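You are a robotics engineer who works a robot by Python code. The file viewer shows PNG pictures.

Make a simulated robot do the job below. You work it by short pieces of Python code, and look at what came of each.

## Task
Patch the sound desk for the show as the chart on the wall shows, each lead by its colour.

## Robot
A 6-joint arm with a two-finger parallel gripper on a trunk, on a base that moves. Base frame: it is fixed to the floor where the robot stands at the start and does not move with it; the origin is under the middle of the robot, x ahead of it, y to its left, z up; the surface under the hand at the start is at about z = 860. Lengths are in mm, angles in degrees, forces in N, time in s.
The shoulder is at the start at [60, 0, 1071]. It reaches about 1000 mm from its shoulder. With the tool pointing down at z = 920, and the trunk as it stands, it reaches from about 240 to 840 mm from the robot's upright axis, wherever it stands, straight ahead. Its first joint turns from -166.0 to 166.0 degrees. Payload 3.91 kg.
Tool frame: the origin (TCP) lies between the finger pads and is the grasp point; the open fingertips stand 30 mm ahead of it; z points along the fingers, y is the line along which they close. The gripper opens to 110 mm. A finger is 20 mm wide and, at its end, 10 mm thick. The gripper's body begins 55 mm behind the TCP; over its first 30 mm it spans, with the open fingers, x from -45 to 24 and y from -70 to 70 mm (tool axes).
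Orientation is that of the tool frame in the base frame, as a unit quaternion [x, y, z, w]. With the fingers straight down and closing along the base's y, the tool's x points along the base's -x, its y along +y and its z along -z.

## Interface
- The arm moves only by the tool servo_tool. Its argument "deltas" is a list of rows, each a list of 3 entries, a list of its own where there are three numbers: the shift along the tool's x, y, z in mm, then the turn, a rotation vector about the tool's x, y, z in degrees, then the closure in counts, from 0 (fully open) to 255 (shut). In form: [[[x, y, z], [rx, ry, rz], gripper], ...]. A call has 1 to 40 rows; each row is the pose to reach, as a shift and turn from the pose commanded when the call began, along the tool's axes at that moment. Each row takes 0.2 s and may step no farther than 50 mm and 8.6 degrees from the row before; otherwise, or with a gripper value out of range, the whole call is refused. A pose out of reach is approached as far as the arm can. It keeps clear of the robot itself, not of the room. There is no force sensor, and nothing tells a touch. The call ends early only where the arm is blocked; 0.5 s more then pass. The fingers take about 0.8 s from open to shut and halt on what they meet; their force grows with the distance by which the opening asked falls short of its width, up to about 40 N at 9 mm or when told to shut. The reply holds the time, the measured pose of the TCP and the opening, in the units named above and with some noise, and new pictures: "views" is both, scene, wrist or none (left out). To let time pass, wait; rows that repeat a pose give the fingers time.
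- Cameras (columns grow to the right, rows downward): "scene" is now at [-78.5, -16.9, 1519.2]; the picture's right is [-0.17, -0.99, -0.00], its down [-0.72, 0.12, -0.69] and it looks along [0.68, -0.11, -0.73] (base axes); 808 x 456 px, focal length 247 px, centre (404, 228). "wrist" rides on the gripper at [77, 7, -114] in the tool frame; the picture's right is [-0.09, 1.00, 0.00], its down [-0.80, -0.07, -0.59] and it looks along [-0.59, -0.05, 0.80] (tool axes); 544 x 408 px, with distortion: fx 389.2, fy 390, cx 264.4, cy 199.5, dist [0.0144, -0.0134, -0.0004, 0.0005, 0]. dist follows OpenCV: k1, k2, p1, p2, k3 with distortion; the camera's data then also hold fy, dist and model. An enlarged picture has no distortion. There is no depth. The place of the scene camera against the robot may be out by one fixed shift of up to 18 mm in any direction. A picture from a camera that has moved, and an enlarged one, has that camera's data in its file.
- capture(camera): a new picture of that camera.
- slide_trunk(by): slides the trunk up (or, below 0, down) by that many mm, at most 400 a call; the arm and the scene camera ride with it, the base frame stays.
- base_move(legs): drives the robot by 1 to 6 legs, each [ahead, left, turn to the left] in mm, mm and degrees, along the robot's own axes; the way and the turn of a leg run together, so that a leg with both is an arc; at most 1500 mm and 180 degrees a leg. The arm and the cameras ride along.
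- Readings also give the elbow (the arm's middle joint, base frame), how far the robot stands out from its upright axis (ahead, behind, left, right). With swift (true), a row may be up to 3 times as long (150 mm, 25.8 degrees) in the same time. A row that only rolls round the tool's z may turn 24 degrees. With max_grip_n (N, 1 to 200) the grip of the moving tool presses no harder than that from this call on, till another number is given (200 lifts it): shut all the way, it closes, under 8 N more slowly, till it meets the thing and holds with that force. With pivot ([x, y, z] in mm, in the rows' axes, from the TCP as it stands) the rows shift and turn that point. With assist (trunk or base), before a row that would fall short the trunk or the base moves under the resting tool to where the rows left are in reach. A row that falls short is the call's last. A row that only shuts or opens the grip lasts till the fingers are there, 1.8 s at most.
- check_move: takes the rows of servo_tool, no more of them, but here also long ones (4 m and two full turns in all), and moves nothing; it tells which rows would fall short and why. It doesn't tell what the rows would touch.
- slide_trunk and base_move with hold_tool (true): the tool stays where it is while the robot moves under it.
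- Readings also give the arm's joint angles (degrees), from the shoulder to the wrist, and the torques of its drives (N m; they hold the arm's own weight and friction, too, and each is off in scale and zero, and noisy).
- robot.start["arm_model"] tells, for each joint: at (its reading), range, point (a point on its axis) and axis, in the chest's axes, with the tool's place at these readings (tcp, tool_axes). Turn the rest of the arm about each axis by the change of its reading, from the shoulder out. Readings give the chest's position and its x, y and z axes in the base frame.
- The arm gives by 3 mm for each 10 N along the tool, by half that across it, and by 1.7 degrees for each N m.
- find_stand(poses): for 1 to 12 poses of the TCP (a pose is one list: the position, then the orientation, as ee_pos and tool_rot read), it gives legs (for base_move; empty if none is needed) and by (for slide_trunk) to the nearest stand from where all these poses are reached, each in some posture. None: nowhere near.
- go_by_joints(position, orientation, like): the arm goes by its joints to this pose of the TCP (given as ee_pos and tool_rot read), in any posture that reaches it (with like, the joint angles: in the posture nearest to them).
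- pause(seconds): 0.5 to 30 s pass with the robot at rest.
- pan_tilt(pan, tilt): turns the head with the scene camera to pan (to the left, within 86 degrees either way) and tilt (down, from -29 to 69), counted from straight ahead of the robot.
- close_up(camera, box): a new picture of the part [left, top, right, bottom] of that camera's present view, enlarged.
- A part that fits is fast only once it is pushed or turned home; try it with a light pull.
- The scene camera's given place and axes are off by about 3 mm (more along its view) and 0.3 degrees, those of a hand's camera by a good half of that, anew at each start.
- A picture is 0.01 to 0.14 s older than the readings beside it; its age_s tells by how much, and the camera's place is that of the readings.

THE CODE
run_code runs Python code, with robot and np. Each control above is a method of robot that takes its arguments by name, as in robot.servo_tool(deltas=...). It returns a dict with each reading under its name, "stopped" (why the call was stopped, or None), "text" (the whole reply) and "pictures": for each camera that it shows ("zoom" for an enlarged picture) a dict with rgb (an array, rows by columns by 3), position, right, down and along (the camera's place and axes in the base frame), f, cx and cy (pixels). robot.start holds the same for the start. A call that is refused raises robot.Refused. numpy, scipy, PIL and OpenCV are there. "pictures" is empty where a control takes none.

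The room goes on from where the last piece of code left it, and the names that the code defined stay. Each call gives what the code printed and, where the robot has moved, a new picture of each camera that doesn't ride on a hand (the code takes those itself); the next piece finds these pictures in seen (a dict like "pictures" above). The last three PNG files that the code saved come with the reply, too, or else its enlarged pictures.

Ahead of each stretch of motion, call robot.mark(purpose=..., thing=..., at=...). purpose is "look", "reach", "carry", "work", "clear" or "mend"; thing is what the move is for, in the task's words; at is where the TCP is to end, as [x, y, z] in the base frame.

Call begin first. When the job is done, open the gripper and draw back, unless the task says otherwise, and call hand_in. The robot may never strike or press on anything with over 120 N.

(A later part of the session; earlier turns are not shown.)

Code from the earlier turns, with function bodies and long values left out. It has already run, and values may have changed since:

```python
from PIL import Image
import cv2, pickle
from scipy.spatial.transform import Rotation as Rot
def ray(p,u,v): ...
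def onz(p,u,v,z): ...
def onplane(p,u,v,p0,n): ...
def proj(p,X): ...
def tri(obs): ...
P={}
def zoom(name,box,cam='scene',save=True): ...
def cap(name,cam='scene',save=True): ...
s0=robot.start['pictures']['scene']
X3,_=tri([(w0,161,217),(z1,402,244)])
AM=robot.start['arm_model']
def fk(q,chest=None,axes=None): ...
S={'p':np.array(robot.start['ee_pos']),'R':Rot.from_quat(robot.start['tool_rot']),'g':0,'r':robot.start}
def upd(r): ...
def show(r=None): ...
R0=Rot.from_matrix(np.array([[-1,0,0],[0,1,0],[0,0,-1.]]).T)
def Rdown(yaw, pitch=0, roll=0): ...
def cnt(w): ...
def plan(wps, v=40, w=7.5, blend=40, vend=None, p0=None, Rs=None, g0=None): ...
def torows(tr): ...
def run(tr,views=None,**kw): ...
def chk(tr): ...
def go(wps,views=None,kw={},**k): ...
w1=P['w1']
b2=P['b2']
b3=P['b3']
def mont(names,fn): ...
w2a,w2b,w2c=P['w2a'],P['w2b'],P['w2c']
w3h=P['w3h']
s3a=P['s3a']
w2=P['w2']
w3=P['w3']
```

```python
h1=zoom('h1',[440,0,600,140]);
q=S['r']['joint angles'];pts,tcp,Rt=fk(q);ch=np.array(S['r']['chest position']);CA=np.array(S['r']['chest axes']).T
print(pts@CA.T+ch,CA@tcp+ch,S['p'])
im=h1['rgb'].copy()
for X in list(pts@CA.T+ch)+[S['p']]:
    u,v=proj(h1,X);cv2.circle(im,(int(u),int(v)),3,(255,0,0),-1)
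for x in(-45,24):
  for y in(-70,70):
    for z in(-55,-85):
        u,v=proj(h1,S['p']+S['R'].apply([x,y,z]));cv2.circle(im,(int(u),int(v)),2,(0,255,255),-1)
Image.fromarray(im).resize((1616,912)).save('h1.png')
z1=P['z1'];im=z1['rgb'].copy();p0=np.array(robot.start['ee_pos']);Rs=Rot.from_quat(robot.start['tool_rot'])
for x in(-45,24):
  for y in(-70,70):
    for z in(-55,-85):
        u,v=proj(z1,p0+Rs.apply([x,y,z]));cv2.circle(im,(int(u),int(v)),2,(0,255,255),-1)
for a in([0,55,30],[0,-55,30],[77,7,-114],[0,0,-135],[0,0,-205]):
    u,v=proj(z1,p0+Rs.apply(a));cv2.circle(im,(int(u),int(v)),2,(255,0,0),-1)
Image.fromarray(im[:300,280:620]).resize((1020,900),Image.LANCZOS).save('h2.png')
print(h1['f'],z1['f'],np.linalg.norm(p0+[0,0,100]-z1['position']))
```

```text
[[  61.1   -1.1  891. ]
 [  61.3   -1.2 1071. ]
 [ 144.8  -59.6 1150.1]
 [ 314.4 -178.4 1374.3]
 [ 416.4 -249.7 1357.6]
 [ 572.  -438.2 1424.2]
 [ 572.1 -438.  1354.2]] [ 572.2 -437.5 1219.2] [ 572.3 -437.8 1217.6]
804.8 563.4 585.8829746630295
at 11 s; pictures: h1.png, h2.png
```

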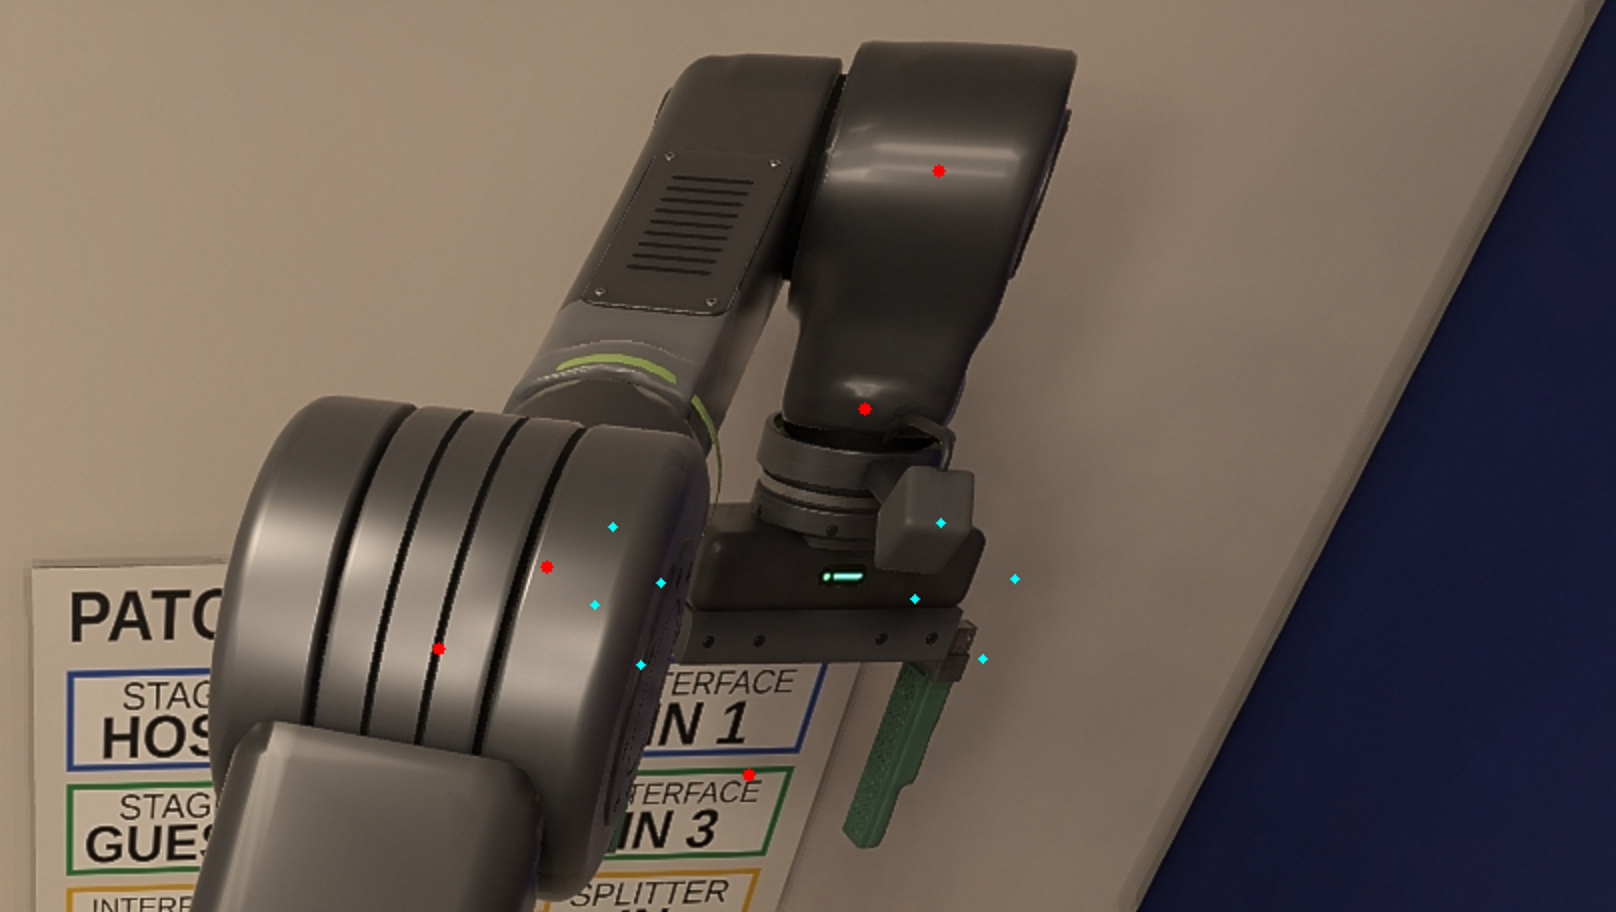

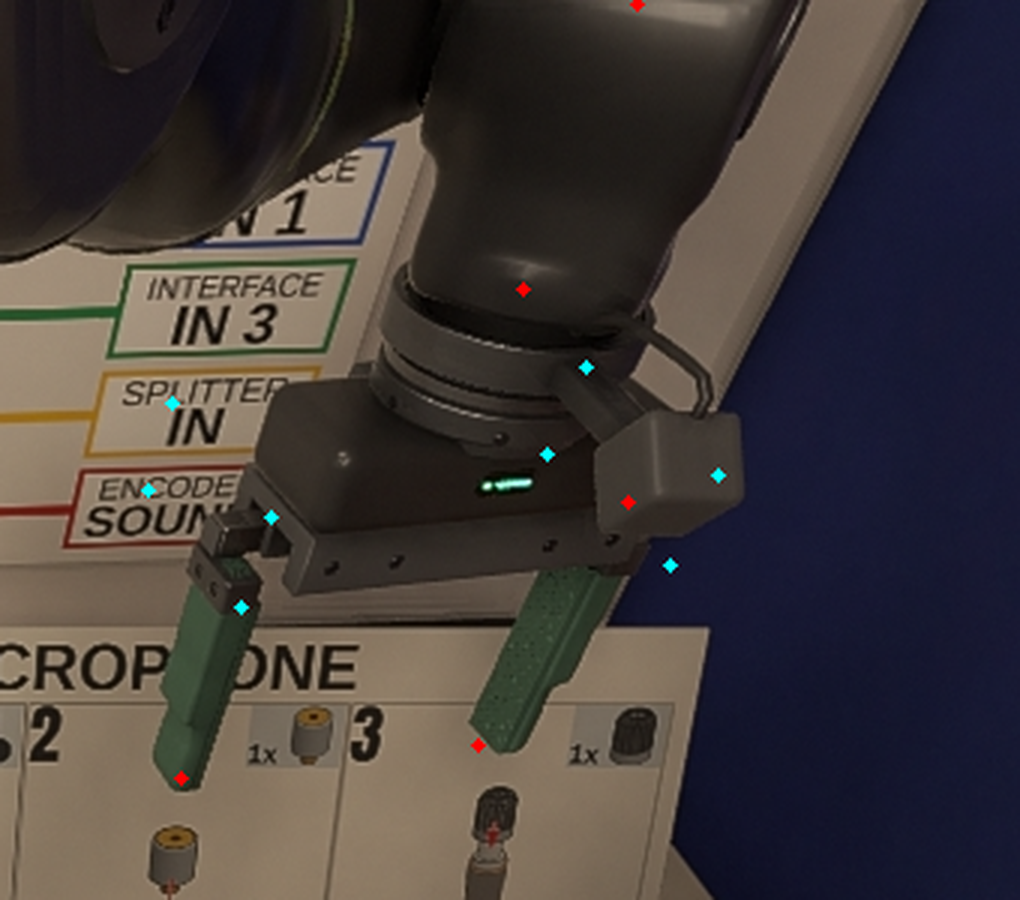

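```python
from scipy.optimize import least_squares
TH=-6.95;RT=Rot.from_euler('z',TH,degrees=True)
def T(u,v,z): return RT.apply([u,v,z])
def U(p): return RT.inv().apply(p)
s1=P['s1']
bl=onz(s1,417,268,860);br=onz(s1,552,268,860);n=np.cross(br-bl,X3-bl);n/=np.linalg.norm(n)
tl=onplane(s1,421,172,bl,n);trr=onplane(s1,568,172,bl,n)
print('card',U(bl),U(br),U(tl),U(trr),'plate',U(onz(b2,486,320,860)))
print('tray',[U(onz(b2,u,v,885)) for u,v in[(236,345),(325,289),(424,368),(335,432)]])
print('mic',U(onz(s1,241,262,870)),tri([(s0,214,229),(w1,450,78)]),'tube',U(onz(s1,188,236,860)),'capsule',U(onz(s1,291,263,860)),'lcard',U(onz(s1,226,218,860)),U(onz(s1,243,188,860)))
print('bluewall',U(onz(s1,530,367,0)),U(onz(s1,617,278,860)),'wall',U(onz(P['w3i'],162,190,860)))
def Rt(head,tilt,roll=0):
    # head: table heading of tool -x when upright; tilt>0: camera side goes up (pick), <0: camera side goes down (insert)
    return RT*Rot.from_euler('z',head,degrees=True)*Rot.from_euler('x',roll,degrees=True)*Rot.from_euler('y',tilt,degrees=True)*R0
print(Rt(-90,55).as_matrix()*100)
idx=[0,1,3,4,5,6]
def ik(p,R,ch,CA,q0):
    pl=CA.T@(p-ch);Rl=CA.T@R.as_matrix()
    def f(x):
        q=np.zeros(7);q[idx]=x;_,t,Rm=fk(q)
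        return np.r_[t-pl,200*Rot.from_matrix(Rm@Rl.T).as_rotvec()]
    rg=np.array(AM['range'])[idx]
    s=least_squares(f,np.clip(np.array(q0)[idx],rg[:,0]+.01,rg[:,1]-.01),bounds=(rg[:,0],rg[:,1]),max_nfev=60)
    q=np.zeros(7);q[idx]=s.x;return q,np.linalg.norm(s.fun)
def boxpts(x,y,z,st=9):
    g=np.stack(np.meshgrid(*[np.linspace(a,b,max(2,int((b-a)/st)+1)) for a,b in(x,y,z)]),-1).reshape(-1,3)
    m=np.zeros(len(g),bool)
    for j,(a,b) in enumerate((x,y,z)): m|=np.isclose(g[:,j],a)|np.isclose(g[:,j],b)
    return g[m]
def handpts(w):
    h=w/2
    return dict(fing=np.r_[boxpts((-10,10),(h,h+10),(0,30),5),boxpts((-10,10),(-h-10,-h),(0,30),5),boxpts((-10,10),(h,h+16),(-55,0)),boxpts((-10,10),(-h-16,-h),(-55,0))],
      body=np.r_[boxpts((-45,24),(-55,55),(-105,-55))],cam=boxpts((60,102),(-10,24),(-140,-100)))
def sdbox(X,lo,hi):
    d=np.maximum(np.array(lo)-X,X-np.array(hi));return np.linalg.norm(np.maximum(d,0),axis=1)+np.minimum(d.max(1),0)
def sdcard(X):
    a=np.array([[362,860],[500,1130],[565,860]],float);Q=X[:,[0,2]];ds=[];ins=np.ones(len(X),bool)
    for i in range(3):
        A,B=a[i],a[(i+1)%3];t=np.clip((Q-A)@(B-A)/((B-A)@(B-A)),0,1);ds.append(np.linalg.norm(Q-A-t[:,None]*(B-A),axis=1));ins&=((B-A)[0]*(Q-A)[:,1]-(B-A)[1]*(Q-A)[:,0])<0
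    d=np.min(ds,0)*np.where(ins,-1,1);e=np.maximum(X[:,1]+88,-520-X[:,1])
    return np.hypot(np.maximum(d,0),np.maximum(e,0))+np.minimum(np.maximum(d,e),0)
OB=dict(table=((297,-700,830),(850,1400,860)),wall=((847,-900,0),(900,1500,2000)),lip=((835,-720,860),(850,1400,882)),rwall=((0,-800,0),(900,-730,2000)),
 stage=((610,-18,860),(707,93,907)),intf=((610,-378,860),(707,-72,907)),spl=((610,-505,860),(707,-405,907)),enc=((610,-625,860),(707,-535,907)),
 tray=((470,-95,860),(585,45,888)),mic=((355,415,860),(480,545,1075)),lcard=((640,640,860),(850,1100,1140)),tube=((525,700,860),(570,745,945)),caps=((380,290,860),(430,340,895)))
def clear(p,R,q,ch,CA,w=30,top=4):
    out=[];parts={k:(U(p+R.apply(v)),0) for k,v in handpts(w).items()}
    pts,_,_=fk(q);pts=pts@CA.T+ch
    f=np.array(pts[4]);a6=None
    # forearm end = j6 point moved 65 along its axis
    el=pts[3];Rq=Rot.from_matrix(fk(q)[2])
    ax=pts[5]-pts[4];l=np.linalg.norm(ax);
    fo=fwd(q)@CA.T;end=pts[4]+fo*((pts[5]-pts[4])@fo)
    seg=lambda A,B,n=14:U(np.linspace(A,B,n))
    parts['wrist']=(np.r_[seg(pts[5],p+R.apply([0,0,-115])),seg(pts[5],end,4)],46)
    parts['fore']=(seg(end,pts[4]-fo*110,22),46);parts['elbow']=(seg(el,el,1),70);parts['upper']=(seg(pts[1],el),62)
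    for k,(X,r) in parts.items():
        for o,(lo,hi) in OB.items(): out.append((round(sdbox(X,lo,hi).min()-r),k,o))
        out.append((round(sdcard(X).min()-r),k,'card'))
    return sorted(out)[:top]
def fwd(q):
    ax=[np.array(a,float) for a in AM['axis']]
    for i in(0,1,3):
        Rm=Rot.from_rotvec(ax[i]/np.linalg.norm(ax[i])*np.radians(q[i]-AM['at'][i])).as_matrix()
        for j in range(i+1,7): ax[j]=Rm@ax[j]
    return ax[4]/np.linalg.norm(ax[4])
def gpt(al,h=6.8):
    # point of the plug's axis in the tool frame, h above the lower fingertip corner, mid-way along the contact line
    a=np.radians(al);d=np.array([np.cos(a),0,np.sin(a)]);up=np.array([np.sin(a),0,-np.cos(a)])
    return np.array([-10,0,30.])+h*up+d*(h/np.tan(a)-h*np.tan(a))/2
SK=dict(HOST=65,GUEST=10,IN1=-100,IN3=-200,PHONES=-300,DATA=-350,IN=-480,SOUND=-580)
def test(ub,vb,zc,al=55):
    ch=T(ub,vb,zc);CA=RT.as_matrix();g=gpt(al)
    L=[('blueL',(759,13,868),Rt(-90,al,-8)),('blueR',(765,-480,868),Rt(90,al,6)),('blueR2',(755,-340,868),Rt(90,al,8)),('redR',(797,-237,865),Rt(90,al,-10)),('redL',(796,248,865),Rt(-90,al,10)),
       ('greenR',(503,130,868),Rt(90,al)),('greenL',(530,500,868),Rt(-90,al)),('yelR',(612,145,866),Rt(90,al)),('yelL',(610,150,866),Rt(-90,al))]
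    for k,v in SK.items():
        L+=[(k+' leanL',(669,v,927),Rt(-90,al-90)),(k+' leanR',(669,v,927),Rt(90,al-90))]
    for n,X,R in L:
        p=T(*X)-R.apply(g);az=-np.degrees(np.arctan2(X[1]-vb,X[0]-ub-60))
        best=None
        for q7 in(-90,90):
            q,e=ik(p,R,ch,CA,[az,40,0,80,0,60,q7])
            if best is None or e<best[1]-.1:best=(q,e)
        q,e=best
        print(f'{n:13s} e={e:.0f}',q[idx].round(),[c for c in clear(p,R,q,ch,CA,top=7) if c[1]!='fing'][:3])
test(70,-100,1120)
```

```text
card [367.3 -86.4 860. ] [ 347.4 -515.5  860. ] [ 503.1  -98.3 1127.1] [ 484.3 -505.4 1127.3] plate [ 550.9 -101.3  860. ]
tray [array([513. ,  56.4, 885. ]), array([559. ,   1.7, 885. ]), array([488.9, -57.6, 885. ]), array([441.7,  -3.5, 885. ])]
mic [409.4 473.8 870. ] (array([ 467.6,  426.6, 1020.5]), [3.53, 3.53]) tube [540.1 714.7 860. ] capsule [405.4 318.7 860. ] lcard [627.1 620.7 860. ] [812.6 629.9 860. ]
bluewall [ 267.  -737.8    0. ] [ 302.1 -698.9  860. ] wall [ 835.2 -703.7  860. ]
[[  6.9  99.3   9.9]
 [ 56.9 -12.1  81.3]
 [ 81.9   0.  -57.4]]
blueL         e=0 [  10.   77.   61. -124.  -74. -128.] [(-1, 'body', 'intf'), (13, 'body', 'table'), (18, 'body', 'lip')]
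blueR         e=0 [ 15.  80.  55. -70.  59. -62.] [(6, 'body', 'intf'), (6, 'body', 'spl'), (9, 'fore', 'card')]
blueR2        e=0 [  2.  76.  63. -64.  66. -55.] [(-5, 'body', 'intf'), (13, 'body', 'table'), (17, 'fore', 'intf')]
redR          e=0 [ -6.  77.  64. -67.  64. -33.] [(-2, 'body', 'wall'), (4, 'body', 'lip'), (9, 'body', 'table')]
redL          e=0 [ -13.   78.   59. -102.  -53. -139.] [(-1, 'body', 'wall'), (4, 'body', 'lip'), (8, 'fore', 'stage')]
greenR        e=0 [-54.  69.  80. -29.  81. -18.] [(21, 'body', 'table'), (39, 'body', 'caps'), (43, 'fore', 'mic')]
greenL        e=0 [ -49.   70.   80.  -65.  -37. -146.] [(-5, 'body', 'mic'), (10, 'wrist', 'mic'), (21, 'body', 'table')]
yelR          e=0 [-46.  76.  61. -34.  89. -28.] [(19, 'body', 'table'), (45, 'wrist', 'table'), (55, 'fore', 'mic')]
yelL          e=0 [  -7.   66.   98.  -94.  -55. -160.] [(-22, 'body', 'stage'), (-9, 'fore', 'card'), (-3, 'wrist', 'card')]
HOST leanL    e=0 [-34.  62.  69. -30.  72. 140.] [(80, 'body', 'stage'), (96, 'wrist', 'stage'), (107, 'cam', 'table')]
HOST leanR    e=0 [  -8.   54.   75.   44.   55. -110.] [(60, 'cam', 'intf'), (68, 'body', 'stage'), (85, 'wrist', 'stage')]
GUEST leanL   e=0 [-30.  60.  75. -33.  67. 139.] [(68, 'body', 'stage'), (85, 'wrist', 'stage'), (93, 'cam', 'stage')]
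GUEST leanR   e=0 [  -2.   54.   75.   43.   58. -114.] [(60, 'cam', 'intf'), (69, 'body', 'intf'), (80, 'body', 'card')]
IN1 leanL     e=0 [ -9.  56.  72. 141. -64. -60.] [(60, 'cam', 'stage'), (69, 'body', 'stage'), (80, 'body', 'intf')]
IN1 leanR     e=0 [   9.   56.   72.   39.   64. -120.] [(60, 'cam', 'intf'), (68, 'body', 'intf'), (74, 'body', 'card')]
IN3 leanL     e=0 [  1.  54.  75. 138. -58. -66.] [(64, 'cam', 'stage'), (68, 'body', 'intf'), (68, 'cam', 'intf')]
IN3 leanR     e=0 [  19.   58.   66.   35.   72. -125.] [(60, 'cam', 'intf'), (68, 'body', 'intf'), (74, 'body', 'card')]
PHONES leanL  e=0 [ 12.  54.  74. 135. -53. -73.] [(60, 'cam', 'intf'), (68, 'body', 'intf'), (74, 'body', 'card')]
PHONES leanR  e=0 [  27.   63.   56.   31.   80. -128.] [(60, 'cam', 'spl'), (68, 'body', 'intf'), (74, 'body', 'card')]
DATA leanL    e=0 [ 17.  55.  73. 135. -51. -78.] [(60, 'cam', 'intf'), (68, 'body', 'intf'), (74, 'body', 'card')]
DATA leanR    e=0 [  31.   66.   50.   30.   85. -129.] [(60, 'cam', 'spl'), (65, 'cam', 'enc'), (65, 'fore', 'card')]
IN leanL      e=0 [ 21.  60.  78. -53.  42. 110.] [(31, 'fore', 'card'), (60, 'cam', 'intf'), (68, 'body', 'spl')]
IN leanR      e=0 [  39.   77.   24.   27.  101. -130.] [(19, 'fore', 'card'), (62, 'cam', 'enc'), (68, 'body', 'enc')]
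SOUND leanL   e=0 [ 29.  65.  66. -49.  42.  97.] [(28, 'fore', 'card'), (60, 'cam', 'spl'), (68, 'body', 'spl')]
SOUND leanR   e=21 [  45.   87.    2.   26.  110. -129.] [(-34, 'fore', 'card'), (-32, 'cam', 'rwall'), (-12, 'wrist', 'rwall')]
at 11 s; pictures: none, as the robot has not moved
```

```python
def ikn(p,R,ch,CA,q0=None):
    if q0 is None:
        d=CA.T@(p-ch);az=-np.degrees(np.arctan2(d[1],d[0]-60));z=CA.T@R.apply([0,0,1]);x=CA.T@R.apply([-1,0,0])
        q0=[az,55,0,70,55*np.sign(z[1]),65,-np.degrees(np.arctan2(x[1],x[0]))*.8]
    return ik(p,R,ch,CA,q0)
def t1(n,X,R,al,ub,vb,zc=1120):
    ch=T(ub,vb,zc);CA=RT.as_matrix();p=T(*X)-R.apply(gpt(al));q,e=ikn(p,R,ch,CA)
    print(f'{n:16s} e={e:.0f}',q[idx].round(),[c for c in clear(p,R,q,ch,CA,top=9) if c[1]!='fing'][:4])
for al in(50,55):
  for dy in(0,-4,-8):
    t1(f'blueL {al} {dy}',(759,13,868),Rt(-90-dy,al),al,70,-100)
  for dy in(0,6):
    t1(f'blueR2 {al} {dy}',(762,-340,868),Rt(90-dy,al),al,70,-100)
  for dy in(-8,-12):
    t1(f'redR {al} {dy}',(797,-237,865),Rt(90-dy,al),al,70,-100)
    t1(f'redL {al} {dy}',(796,150,865),Rt(-90+dy,al),al,70,-100)
for vb in(-100,-200,-300):
    print(vb)
    t1('IN R',(669,-480,927),Rt(90,-35),55,70,vb);t1('SOUND L',(669,-580,927),Rt(-90,-35),55,70,vb);t1('HOST L',(669,65,927),Rt(-90,-35),55,70,vb);t1('greenL',(560,480,868),Rt(-90,55),55,70,vb);t1('greenR',(503,130,868),Rt(90,55),55,70,vb);t1('blueL',(759,13,868),Rt(-86,55),55,70,vb)
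```

```text
blueL 50 0       e=0 [ 2. 71. 53. 54. 70. 62.] [(-3, 'body', 'intf'), (11, 'fore', 'wall'), (11, 'wrist', 'wall'), (22, 'body', 'lip')]
blueL 50 -4      e=0 [ 2. 72. 50. 53. 74. 61.] [(1, 'fore', 'wall'), (1, 'wrist', 'wall'), (3, 'body', 'intf'), (17, 'body', 'lip')]
blueL 50 -8      e=0 [ 2. 73. 48. 51. 77. 60.] [(-9, 'fore', 'wall'), (-9, 'wrist', 'wall'), (9, 'body', 'intf'), (12, 'body', 'lip')]
blueR2 50 0      e=0 [  4.  73.  67. -64.  58. -49.] [(0, 'body', 'intf'), (19, 'body', 'lip'), (28, 'fore', 'card'), (29, 'body', 'table')]
blueR2 50 6      e=0 [  3.  75.  62. -58.  64. -50.] [(8, 'body', 'intf'), (12, 'body', 'lip'), (17, 'body', 'wall'), (21, 'wrist', 'wall')]
redR 50 -8       e=0 [ -6.  75.  64. -62.  60. -50.] [(1, 'body', 'wall'), (4, 'body', 'lip'), (18, 'wrist', 'wall'), (20, 'body', 'intf')]
redL 50 -8       e=0 [-10.  73.  49.  60.  58.  74.] [(2, 'body', 'wall'), (4, 'body', 'lip'), (6, 'fore', 'wall'), (6, 'wrist', 'wall')]
redR 50 -12      e=0 [ -5.  73.  68. -66.  56. -49.] [(5, 'body', 'lip'), (5, 'body', 'wall'), (13, 'body', 'intf'), (26, 'body', 'table')]
redL 50 -12      e=0 [-10.  72.  52.  62.  54.  74.] [(5, 'body', 'lip'), (6, 'body', 'wall'), (12, 'body', 'stage'), (15, 'fore', 'wall')]
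blueL 55 0       e=0 [ 3. 73. 52. 59. 73. 59.] [(-3, 'body', 'intf'), (9, 'fore', 'wall'), (9, 'wrist', 'wall'), (21, 'body', 'lip')]
blueL 55 -4      e=0 [ 3. 74. 49. 57. 77. 59.] [(-2, 'fore', 'wall'), (-2, 'wrist', 'wall'), (3, 'body', 'intf'), (15, 'body', 'lip')]
blueL 55 -8      e=0 [ 3. 75. 46. 55. 81. 58.] [(-13, 'fore', 'wall'), (-13, 'wrist', 'wall'), (8, 'body', 'intf'), (9, 'body', 'lip')]
blueR2 55 0      e=0 [  3.  75.  67. -68.  62. -45.] [(0, 'body', 'intf'), (14, 'fore', 'intf'), (14, 'wrist', 'intf'), (18, 'body', 'lip')]
blueR2 55 6      e=0 [  2.  77.  61. -63.  67. -46.] [(8, 'body', 'intf'), (9, 'body', 'lip'), (17, 'body', 'wall'), (20, 'wrist', 'wall')]
redR 55 -8       e=0 [ -6.  76.  64. -67.  63. -46.] [(-4, 'body', 'lip'), (2, 'body', 'wall'), (14, 'fore', 'stage'), (14, 'wrist', 'stage')]
redL 55 -8       e=0 [-8. 74. 49. 66. 60. 69.] [(-3, 'body', 'lip'), (3, 'body', 'wall'), (3, 'fore', 'wall'), (3, 'wrist', 'wall')]
redR 55 -12      e=0 [ -6.  75.  68. -71.  59. -45.] [(2, 'body', 'lip'), (6, 'body', 'wall'), (10, 'body', 'intf'), (15, 'fore', 'stage')]
redL 55 -12      e=0 [-8. 73. 51. 68. 56. 69.] [(3, 'body', 'lip'), (7, 'body', 'wall'), (9, 'body', 'stage'), (13, 'fore', 'wall')]
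-100
IN R             e=0 [  39.   77.   24.   27.  101. -130.] [(19, 'fore', 'card'), (62, 'cam', 'enc'), (68, 'body', 'enc'), (68, 'cam', 'rwall')]
SOUND L          e=0 [ 29.  65.  66. -49.  42.  97.] [(28, 'fore', 'card'), (60, 'cam', 'spl'), (68, 'body', 'spl'), (72, 'body', 'enc')]
HOST L           e=0 [-34.  62.  69. -30.  72. 140.] [(80, 'body', 'stage'), (96, 'wrist', 'stage'), (107, 'cam', 'table'), (115, 'body', 'table')]
greenL           e=0 [-43.  69.  61.  83.  37.  68.] [(21, 'body', 'table'), (25, 'body', 'mic'), (46, 'wrist', 'mic'), (47, 'wrist', 'table')]
greenR           e=0 [-54.  69.  80. -29.  81. -18.] [(21, 'body', 'table'), (39, 'body', 'caps'), (43, 'fore', 'mic'), (43, 'wrist', 'mic')]
blueL            e=0 [ 3. 74. 49. 57. 77. 59.] [(-2, 'fore', 'wall'), (-2, 'wrist', 'wall'), (3, 'body', 'intf'), (15, 'body', 'lip')]
-200
IN R             e=0 [  33.   68.   45.   29.   88. -129.] [(59, 'fore', 'card'), (62, 'cam', 'enc'), (68, 'body', 'enc'), (68, 'cam', 'rwall')]
SOUND L          e=0 [ 21.  60.  78. -53.  42. 110.] [(31, 'fore', 'card'), (60, 'cam', 'spl'), (68, 'body', 'spl'), (72, 'body', 'enc')]
HOST L           e=0 [-42.  68.  55. -26.  82. 141.] [(80, 'body', 'stage'), (96, 'wrist', 'stage'), (107, 'cam', 'table'), (115, 'body', 'table')]
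greenL           e=0 [-51.  75.  46.  71.  33.  87.] [(21, 'body', 'table'), (25, 'body', 'mic'), (46, 'wrist', 'mic'), (47, 'wrist', 'table')]
greenR           e=0 [-59.  75.  62. -25.  94. -21.] [(21, 'body', 'table'), (39, 'body', 'caps'), (42, 'fore', 'mic'), (42, 'wrist', 'mic')]
blueL            e=0 [-5. 74. 49. 60. 71. 63.] [(2, 'fore', 'wall'), (2, 'wrist', 'wall'), (3, 'body', 'intf'), (15, 'body', 'lip')]
-300
IN R             e=0 [  25.   62.   59.   32.   78. -127.] [(62, 'cam', 'enc'), (68, 'body', 'enc'), (68, 'cam', 'rwall'), (68, 'wrist', 'rwall')]
SOUND L          e=0 [ 11.  57.  85. -54.  44. 121.] [(31, 'fore', 'card'), (60, 'cam', 'spl'), (68, 'body', 'spl'), (72, 'body', 'enc')]
HOST L           e=0 [-48.  77.  35. -23.  95. 141.] [(80, 'body', 'stage'), (96, 'wrist', 'stage'), (106, 'fore', 'card'), (107, 'cam', 'table')]
greenL           e=0 [-57.  84.  24.  53.  34. 111.] [(21, 'body', 'table'), (25, 'body', 'mic'), (46, 'wrist', 'mic'), (47, 'wrist', 'table')]
greenR           e=0 [-63.  84.  38. -23. 109. -24.] [(21, 'body', 'table'), (39, 'body', 'caps'), (40, 'fore', 'mic'), (40, 'wrist', 'mic')]
blueL            e=0 [-14.  75.  46.  63.  65.  68.] [(3, 'body', 'intf'), (8, 'fore', 'wall'), (8, 'wrist', 'wall'), (15, 'body', 'lip')]
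at 11 s; pictures: none, as the robot has not moved
```

```python
def frames(q):
    ax=[np.array(a,float) for a in AM['axis']];pts=[np.array(p,float) for p in AM['point']]
    for i in idx:
        Rm=Rot.from_rotvec(ax[i]/np.linalg.norm(ax[i])*np.radians(q[i]-AM['at'][i])).as_matrix()
        for j in range(i+1,7): pts[j]=pts[i]+Rm@(pts[j]-pts[i]);ax[j]=Rm@ax[j]
    return np.array(pts),np.array(ax)
def cyl(A,B,r,n=16,st=12):
    A,B=np.array(A,float),np.array(B,float);a=(B-A)/np.linalg.norm(B-A);e=np.cross(a,[.3,.5,.81]);e/=np.linalg.norm(e);f=np.cross(a,e)
    t=np.linspace(0,2*np.pi,n,endpoint=False);ring=r*(np.outer(np.cos(t),e)+np.outer(np.sin(t),f))
    return (np.linspace(A,B,max(2,int(np.linalg.norm(B-A)/st)+1))[:,None]+ring[None]).reshape(-1,3)
def armparts(q,ch,CA):
    p,a=frames(q);p=p@CA.T+ch;a=a@CA.T
    up=(p[2]-p[1])/np.linalg.norm(p[2]-p[1]);end=p[4]+a[4]*((p[5]-p[4])@a[4])
    return dict(wr6=cyl(p[5]-a[5]*36,p[5]+a[5]*34,40),wr7=cyl(p[5],p[5]+a[6]*100,38),fend=cyl(p[5]+a[5]*34,p[5]+a[5]*92,38),
      fore=cyl(end,p[4]-a[4]*60,42),elbow=cyl(p[3]-a[3]*60,p[3]+a[3]*60,62),upper=cyl(p[1],p[1]+up*400,50))
def overlay(p,q,ch,CA,sc=2):
    im=cv2.resize(p['rgb'],None,fx=sc,fy=sc,interpolation=cv2.INTER_CUBIC)
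    for k,X in armparts(q,ch,CA).items():
        uv=(proj(p,X)*sc).astype(np.int32);cv2.polylines(im,[cv2.convexHull(uv)],True,(0,255,255),1)
    return im
Image.fromarray(overlay(P['h1'],q,ch,CA)).save('o1.png')
Image.fromarray(overlay(P['s1'],[-46.3,21.5,0,73.9,0,84.6,46.3],np.array([.6,.8,1070]),np.eye(3))).save('o2.png')
Image.fromarray(overlay(P['s3'],q,ch,CA)).save('o3.png')
zoom('w3j',[150,190,290,260],cam='wrist',save=False);zoom('s3c',[440,120,540,176],save=False)
```

```text
at 11 s; pictures: o1.png, o2.png, o3.png
```

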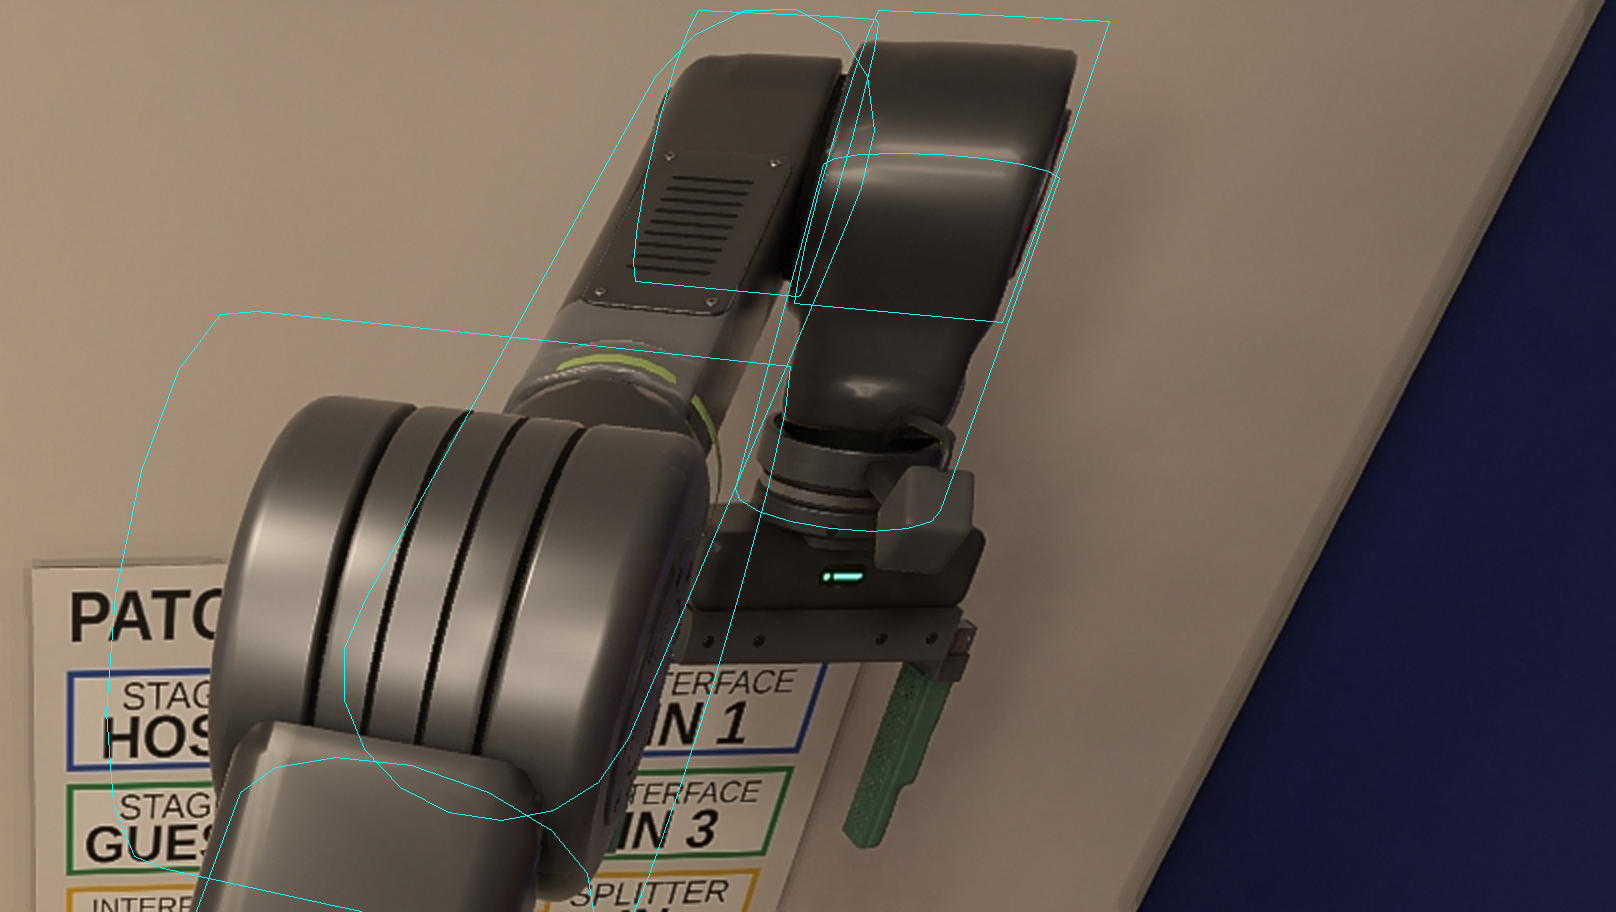

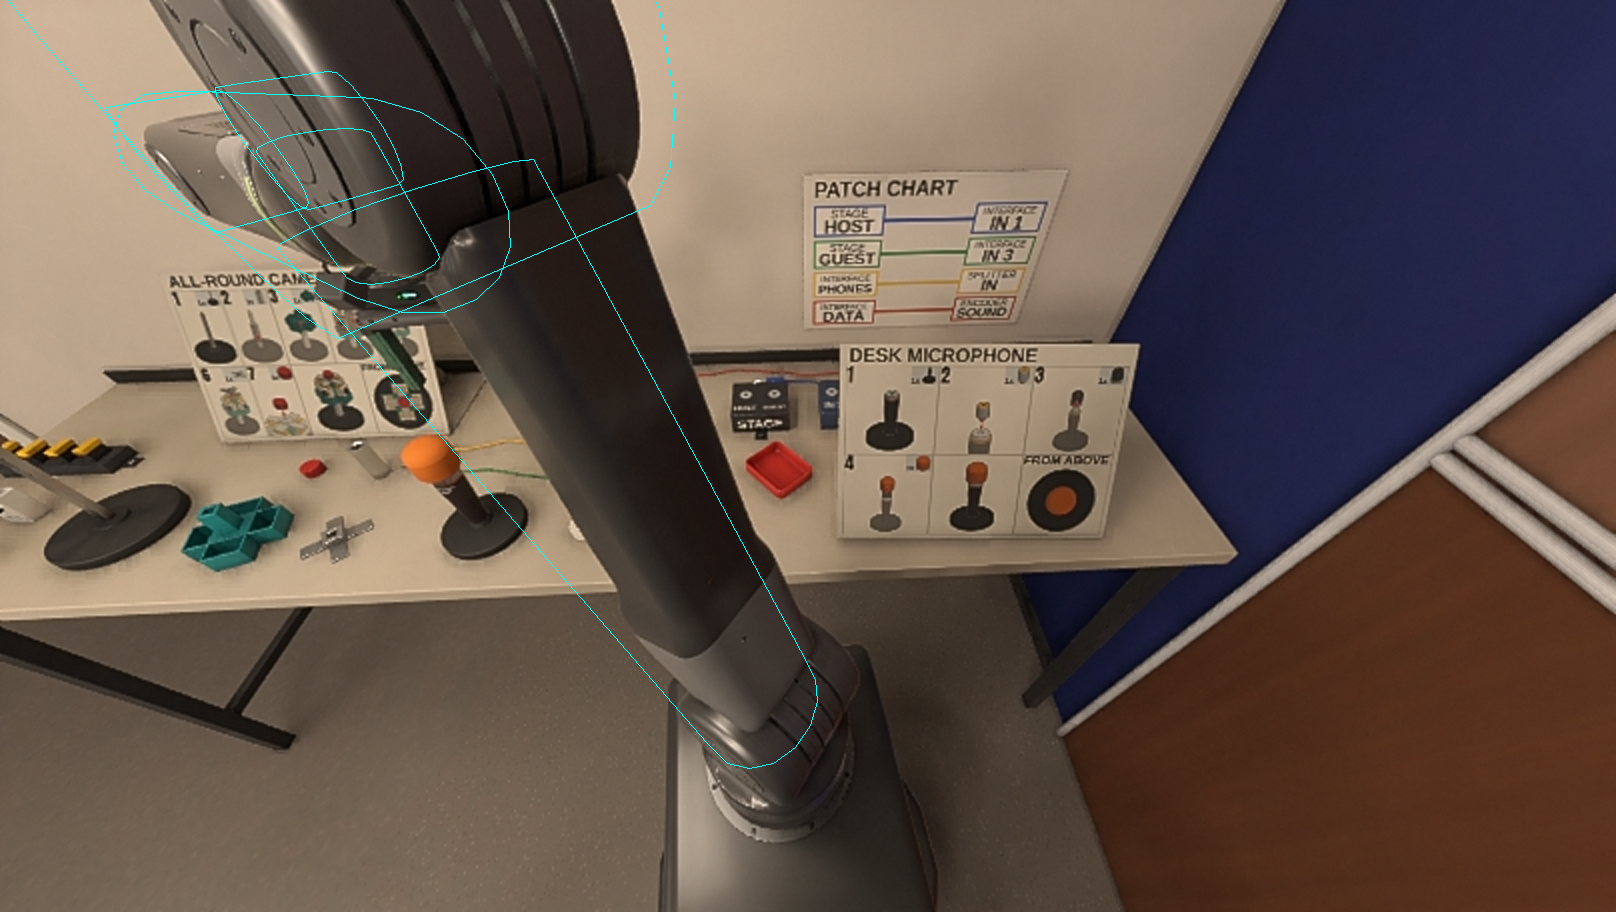

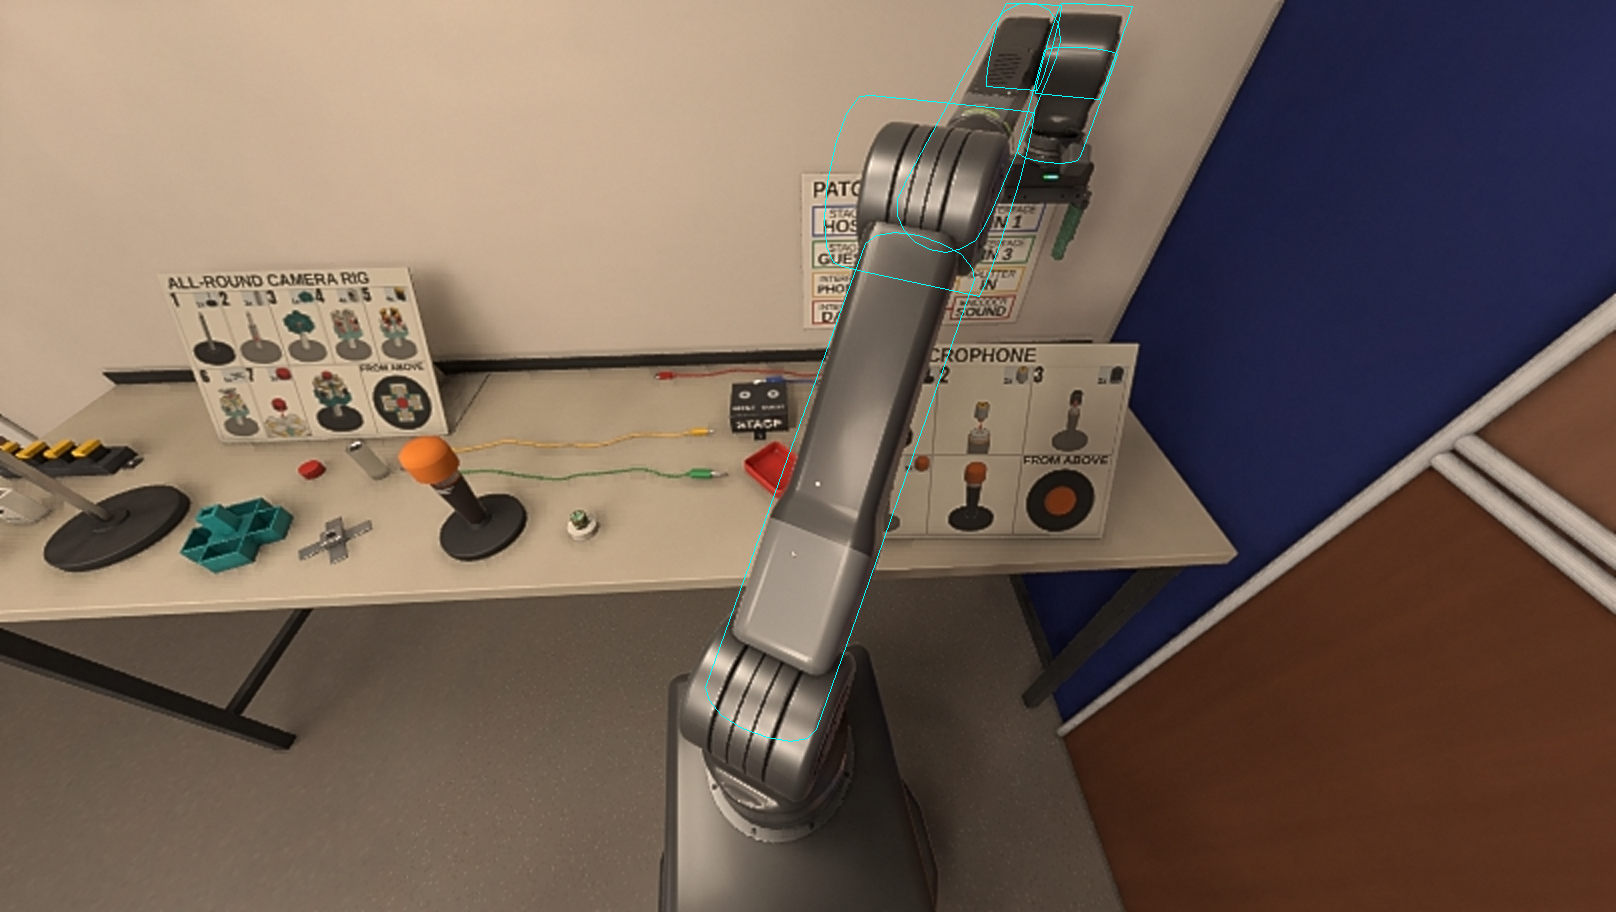

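```python
def armparts(q,ch,CA):
    p,a=frames(q);p=p@CA.T+ch;a=a@CA.T
    end=p[4]+a[4]*((p[5]-p[4])@a[4])
    return dict(wr6=cyl(p[5]-a[5]*36,p[5]+a[5]*34,35),wr7=cyl(p[5],p[5]+a[6]*100,36),fend=cyl(p[5]+a[5]*34,p[5]+a[5]*92,33),
      fore=np.r_[cyl(end,p[4]+a[4]*50,35),cyl(p[4]+a[4]*50,p[4]-a[4]*90,42)],elbow=cyl(p[3]-a[3]*48,p[3]+a[3]*48,52),upper=cyl(p[1],p[3],46))
OB['tray']=((440,-60,860),(560,58,888));OB['mic']=((350,410,860),(470,540,1060))
def clear(p,R,q,ch,CA,w=30,top=4,skip=('fing',)):
    out=[];parts={k:U(p+R.apply(v)) for k,v in handpts(w).items()}
    parts.update({k:U(v) for k,v in armparts(q,ch,CA).items()})
    for k,X in parts.items():
        if k in skip: continue
        for o,(lo,hi) in OB.items(): out.append((round(sdbox(X,lo,hi).min()),k,o))
        out.append((round(sdcard(X).min()),k,'card'))
    return sorted(out)[:top]
def chest(): return np.array(S['r']['chest position']),np.array(S['r']['chest axes']).T
def sim(tr,every=1,top=3,skip=()):
    ch,CA=chest();q=np.array(S['r']['joint angles'])
    for i,(p,R,g) in enumerate(tr):
        q,e=ik(p,R,ch,CA,q)
        if i%every==0 or i==len(tr)-1: print(i,U(p).round(),f'e={e:.0f}',q[idx].round(),clear(p,R,q,ch,CA,w=110*(1-g/255),top=top,skip=skip))
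robot.mark(purpose='reach',thing='blue lead (stand at the sound desk)',at=[572,-438,1268])
r=upd(robot.slide_trunk(by=50));show()
r=upd(robot.base_move(legs=[[55,-175,-7.05]],hold_tool=True));print(r['text']);P['s4']=r['pictures']['scene']
print(U([r['robot x, y, heading'][0],r['robot x, y, heading'][1],0]))
```

```text
t 11.7 pos [573.6, -437.5, 1266.4] rot [0.064, 0.998, 0.002, 0.0] grip 110.1 stopped None 
 q [35.0, 52.3, 0.0, 21.6, 0.2, 106.2, -27.5] tau [0.23, -29.8, -2.0, -9.58, -1.02, 0.1, 0.01] chest [1.9, -1.2, 1119.0]
t: 16.1
ee_pos: [571.4, -439.6, 1267.3]
tool_rot: [0.065, 0.998, 0.001, 0.001]
grip_width: 110.1
joint angles: [14.1, 29.2, 0.0, 60.0, 0.1, 90.7, -14.0]
joint torques: [0.31, -20.02, -2.0, -9.56, -1.04, 0.07, 0.0]
elbow: [260.6, -245.6, 1516.7]
trunk travel left (down, up): [-534.0, 6.0]
robot x, y, heading: [43.0, -173.9, -7.2]
stands out: [609.0, 280.0, 280.0, 280.0]
chest position: [44.5, -179.0, 1118.2]
chest axes: [[0.9919, -0.1267, -0.0012], [0.1267, 0.9919, 0.0004], [0.0011, -0.0006, 1.0]]
head pan, tilt: [-9.6, 46.7]
[  63.7 -167.4    0. ]
at 16 s; pictures: scene
```

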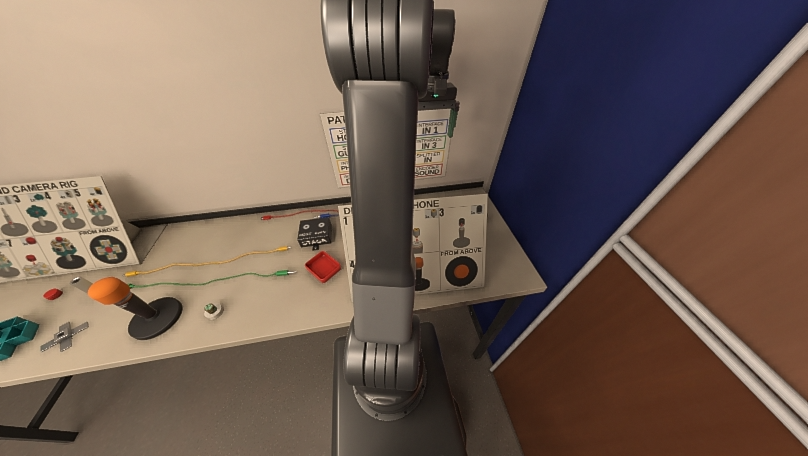

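```python
AL=52
cap('w4','wrist',save=False);w4=P['w4']
for nme,X in dict(IN1=(652.6,-181,907.8),IN3=(640.5,-280.1,907.8),DATA=(622.9,-428.7,907.8),SOUND=(594.6,-656.3,907.8)).items(): print(nme,proj(w4,X))
Image.fromarray(w4['rgb']).save('w4.png')
Rg=Rt(-88,AL);G=T(760,13,868);pg=G-Rg.apply(gpt(AL))
tr=plan([(T(700,-200,1130),Rt(-60,25),cnt(60)),(T(750,-40,985),Rg,cnt(34)),(pg+[0,0,65],Rg,cnt(34),25)],v=45)
sim(tr,2);sim([(pg,Rg,cnt(34))],top=8);chk(tr)
```

```text
IN1 [502.5  21.7]
IN3 [412.6  30.8]
DATA [282.3  44.5]
SOUND [91.6 62.8]
0 [ 623. -362. 1263.] e=0 [ 14.  30.  60.   0.  91. -12.] [(150, 'fing', 'card'), (168, 'fend', 'wall'), (176, 'body', 'wall')]
2 [ 639. -329. 1236.] e=0 [11. 33. 59.  3. 93.  3.] [(135, 'fing', 'card'), (142, 'fend', 'wall'), (143, 'body', 'wall')]
4 [ 657. -290. 1204.] e=0 [ 8. 38. 57.  7. 95. 19.] [(110, 'body', 'wall'), (114, 'fend', 'wall'), (121, 'wr6', 'wall')]
6 [ 675. -252. 1173.] e=0 [ 6. 42. 55. 12. 96. 35.] [(82, 'body', 'wall'), (88, 'fend', 'wall'), (94, 'wr6', 'wall')]
8 [ 694. -213. 1140.] e=0 [ 4. 46. 53. 19. 95. 50.] [(62, 'body', 'wall'), (67, 'fend', 'wall'), (72, 'wr6', 'wall')]
10 [ 712. -160. 1094.] e=0 [ 3. 50. 53. 29. 90. 60.] [(49, 'body', 'wall'), (49, 'fend', 'wall'), (57, 'wr6', 'wall')]
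12 [ 731.  -99. 1039.] e=0 [ 1. 56. 55. 41. 83. 65.] [(36, 'fend', 'wall'), (41, 'body', 'wall'), (48, 'wr6', 'wall')]
14 [749. -42. 987.] e=0 [-1. 61. 55. 53. 75. 68.] [(27, 'fend', 'wall'), (37, 'body', 'wall'), (45, 'wr6', 'wall')]
16 [759.  -8. 957.] e=0 [-4. 65. 53. 56. 72. 68.] [(19, 'fend', 'wall'), (29, 'body', 'wall'), (34, 'fing', 'stage')]
17 [761.  -3. 953.] e=0 [-4. 66. 52. 56. 72. 68.] [(18, 'fend', 'wall'), (28, 'body', 'wall'), (32, 'fing', 'stage')]
0 [761.  -3. 888.] e=0 [-4. 72. 51. 57. 69. 64.] [(1, 'body', 'intf'), (1, 'fing', 'table'), (12, 'fend', 'wall'), (17, 'body', 'lip'), (20, 'fing', 'stage'), (26, 'body', 'table'), (28, 'body', 'wall'), (30, 'fing', 'intf')]
every row is in reach
at 16 s; pictures: scene, w4.png
```

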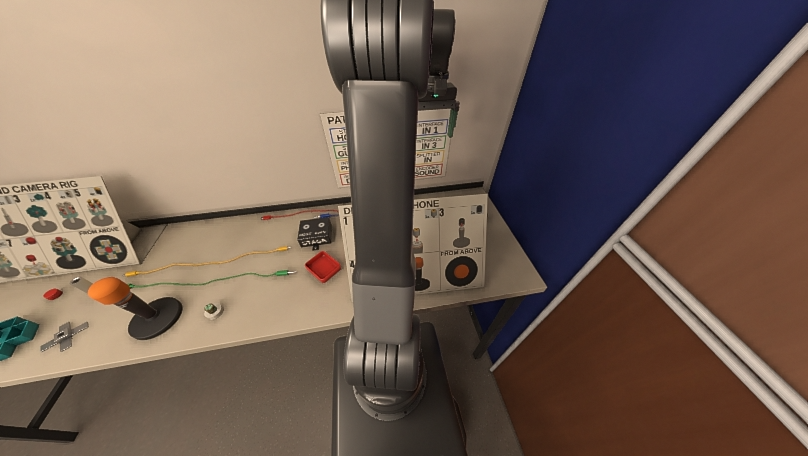

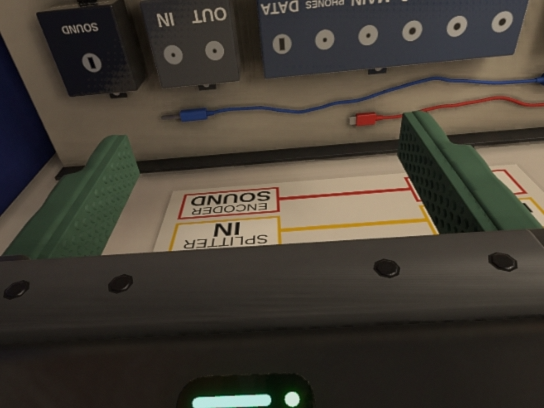

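```python
def wz(name,box=None,X=None,half=45,save=True):
    if X is not None:
        w=cap('_w','wrist',save=False);u,v=proj(w,X);hv=half*.75
        u=np.clip(u,half,544-half);v=np.clip(v,hv,408-hv);box=[round(u-half),round(v-hv),round(u-half)+2*half,round(v-hv)+round(2*hv)]
    p=zoom(name,box,'wrist',save);p['tp']=S['p'].copy();p['tR']=S['R'];return p
def keep(r,n):
    for c,k in(('wrist','w'),('scene','s')):
        if c in r['pictures']:
            P[k+n]=r['pictures'][c];P[k+n]['tp']=S['p'].copy();P[k+n]['tR']=S['R']
    if 'wrist' in r['pictures']: Image.fromarray(P['w'+n]['rgb']).save('w'+n+'.png')
robot.mark(purpose='reach',thing='blue lead, first plug',at=list(pg))
r=run(tr,views='both');keep(r,'5');print(U(S['p']),np.degrees((Rg.inv()*S['R']).as_rotvec()))
wz('w5a',X=T(760,25,868),half=80)
u,v=proj(P['s5'],S['p']+S['R'].apply([0,0,-60]));zoom('s5a',[u-70,v-40,u+70,v+40])
```

```text
t 20.8 pos [754.0, -94.6, 952.6] rot [0.661, 0.609, 0.323, -0.297] grip 35.2 stopped None 
 q [-4.3, 65.5, 0.0, 52.9, 56.0, 71.5, 67.7] tau [0.33, -30.86, -2.08, -7.0, 0.32, 0.39, -0.03] chest [45.9, -177.9, 1119.6]
[759.9  -2.7 952.6] [ 0.2  0.  -0.2]
at 21 s; pictures: scene, w5.png, w5a.png, s5a.png
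```

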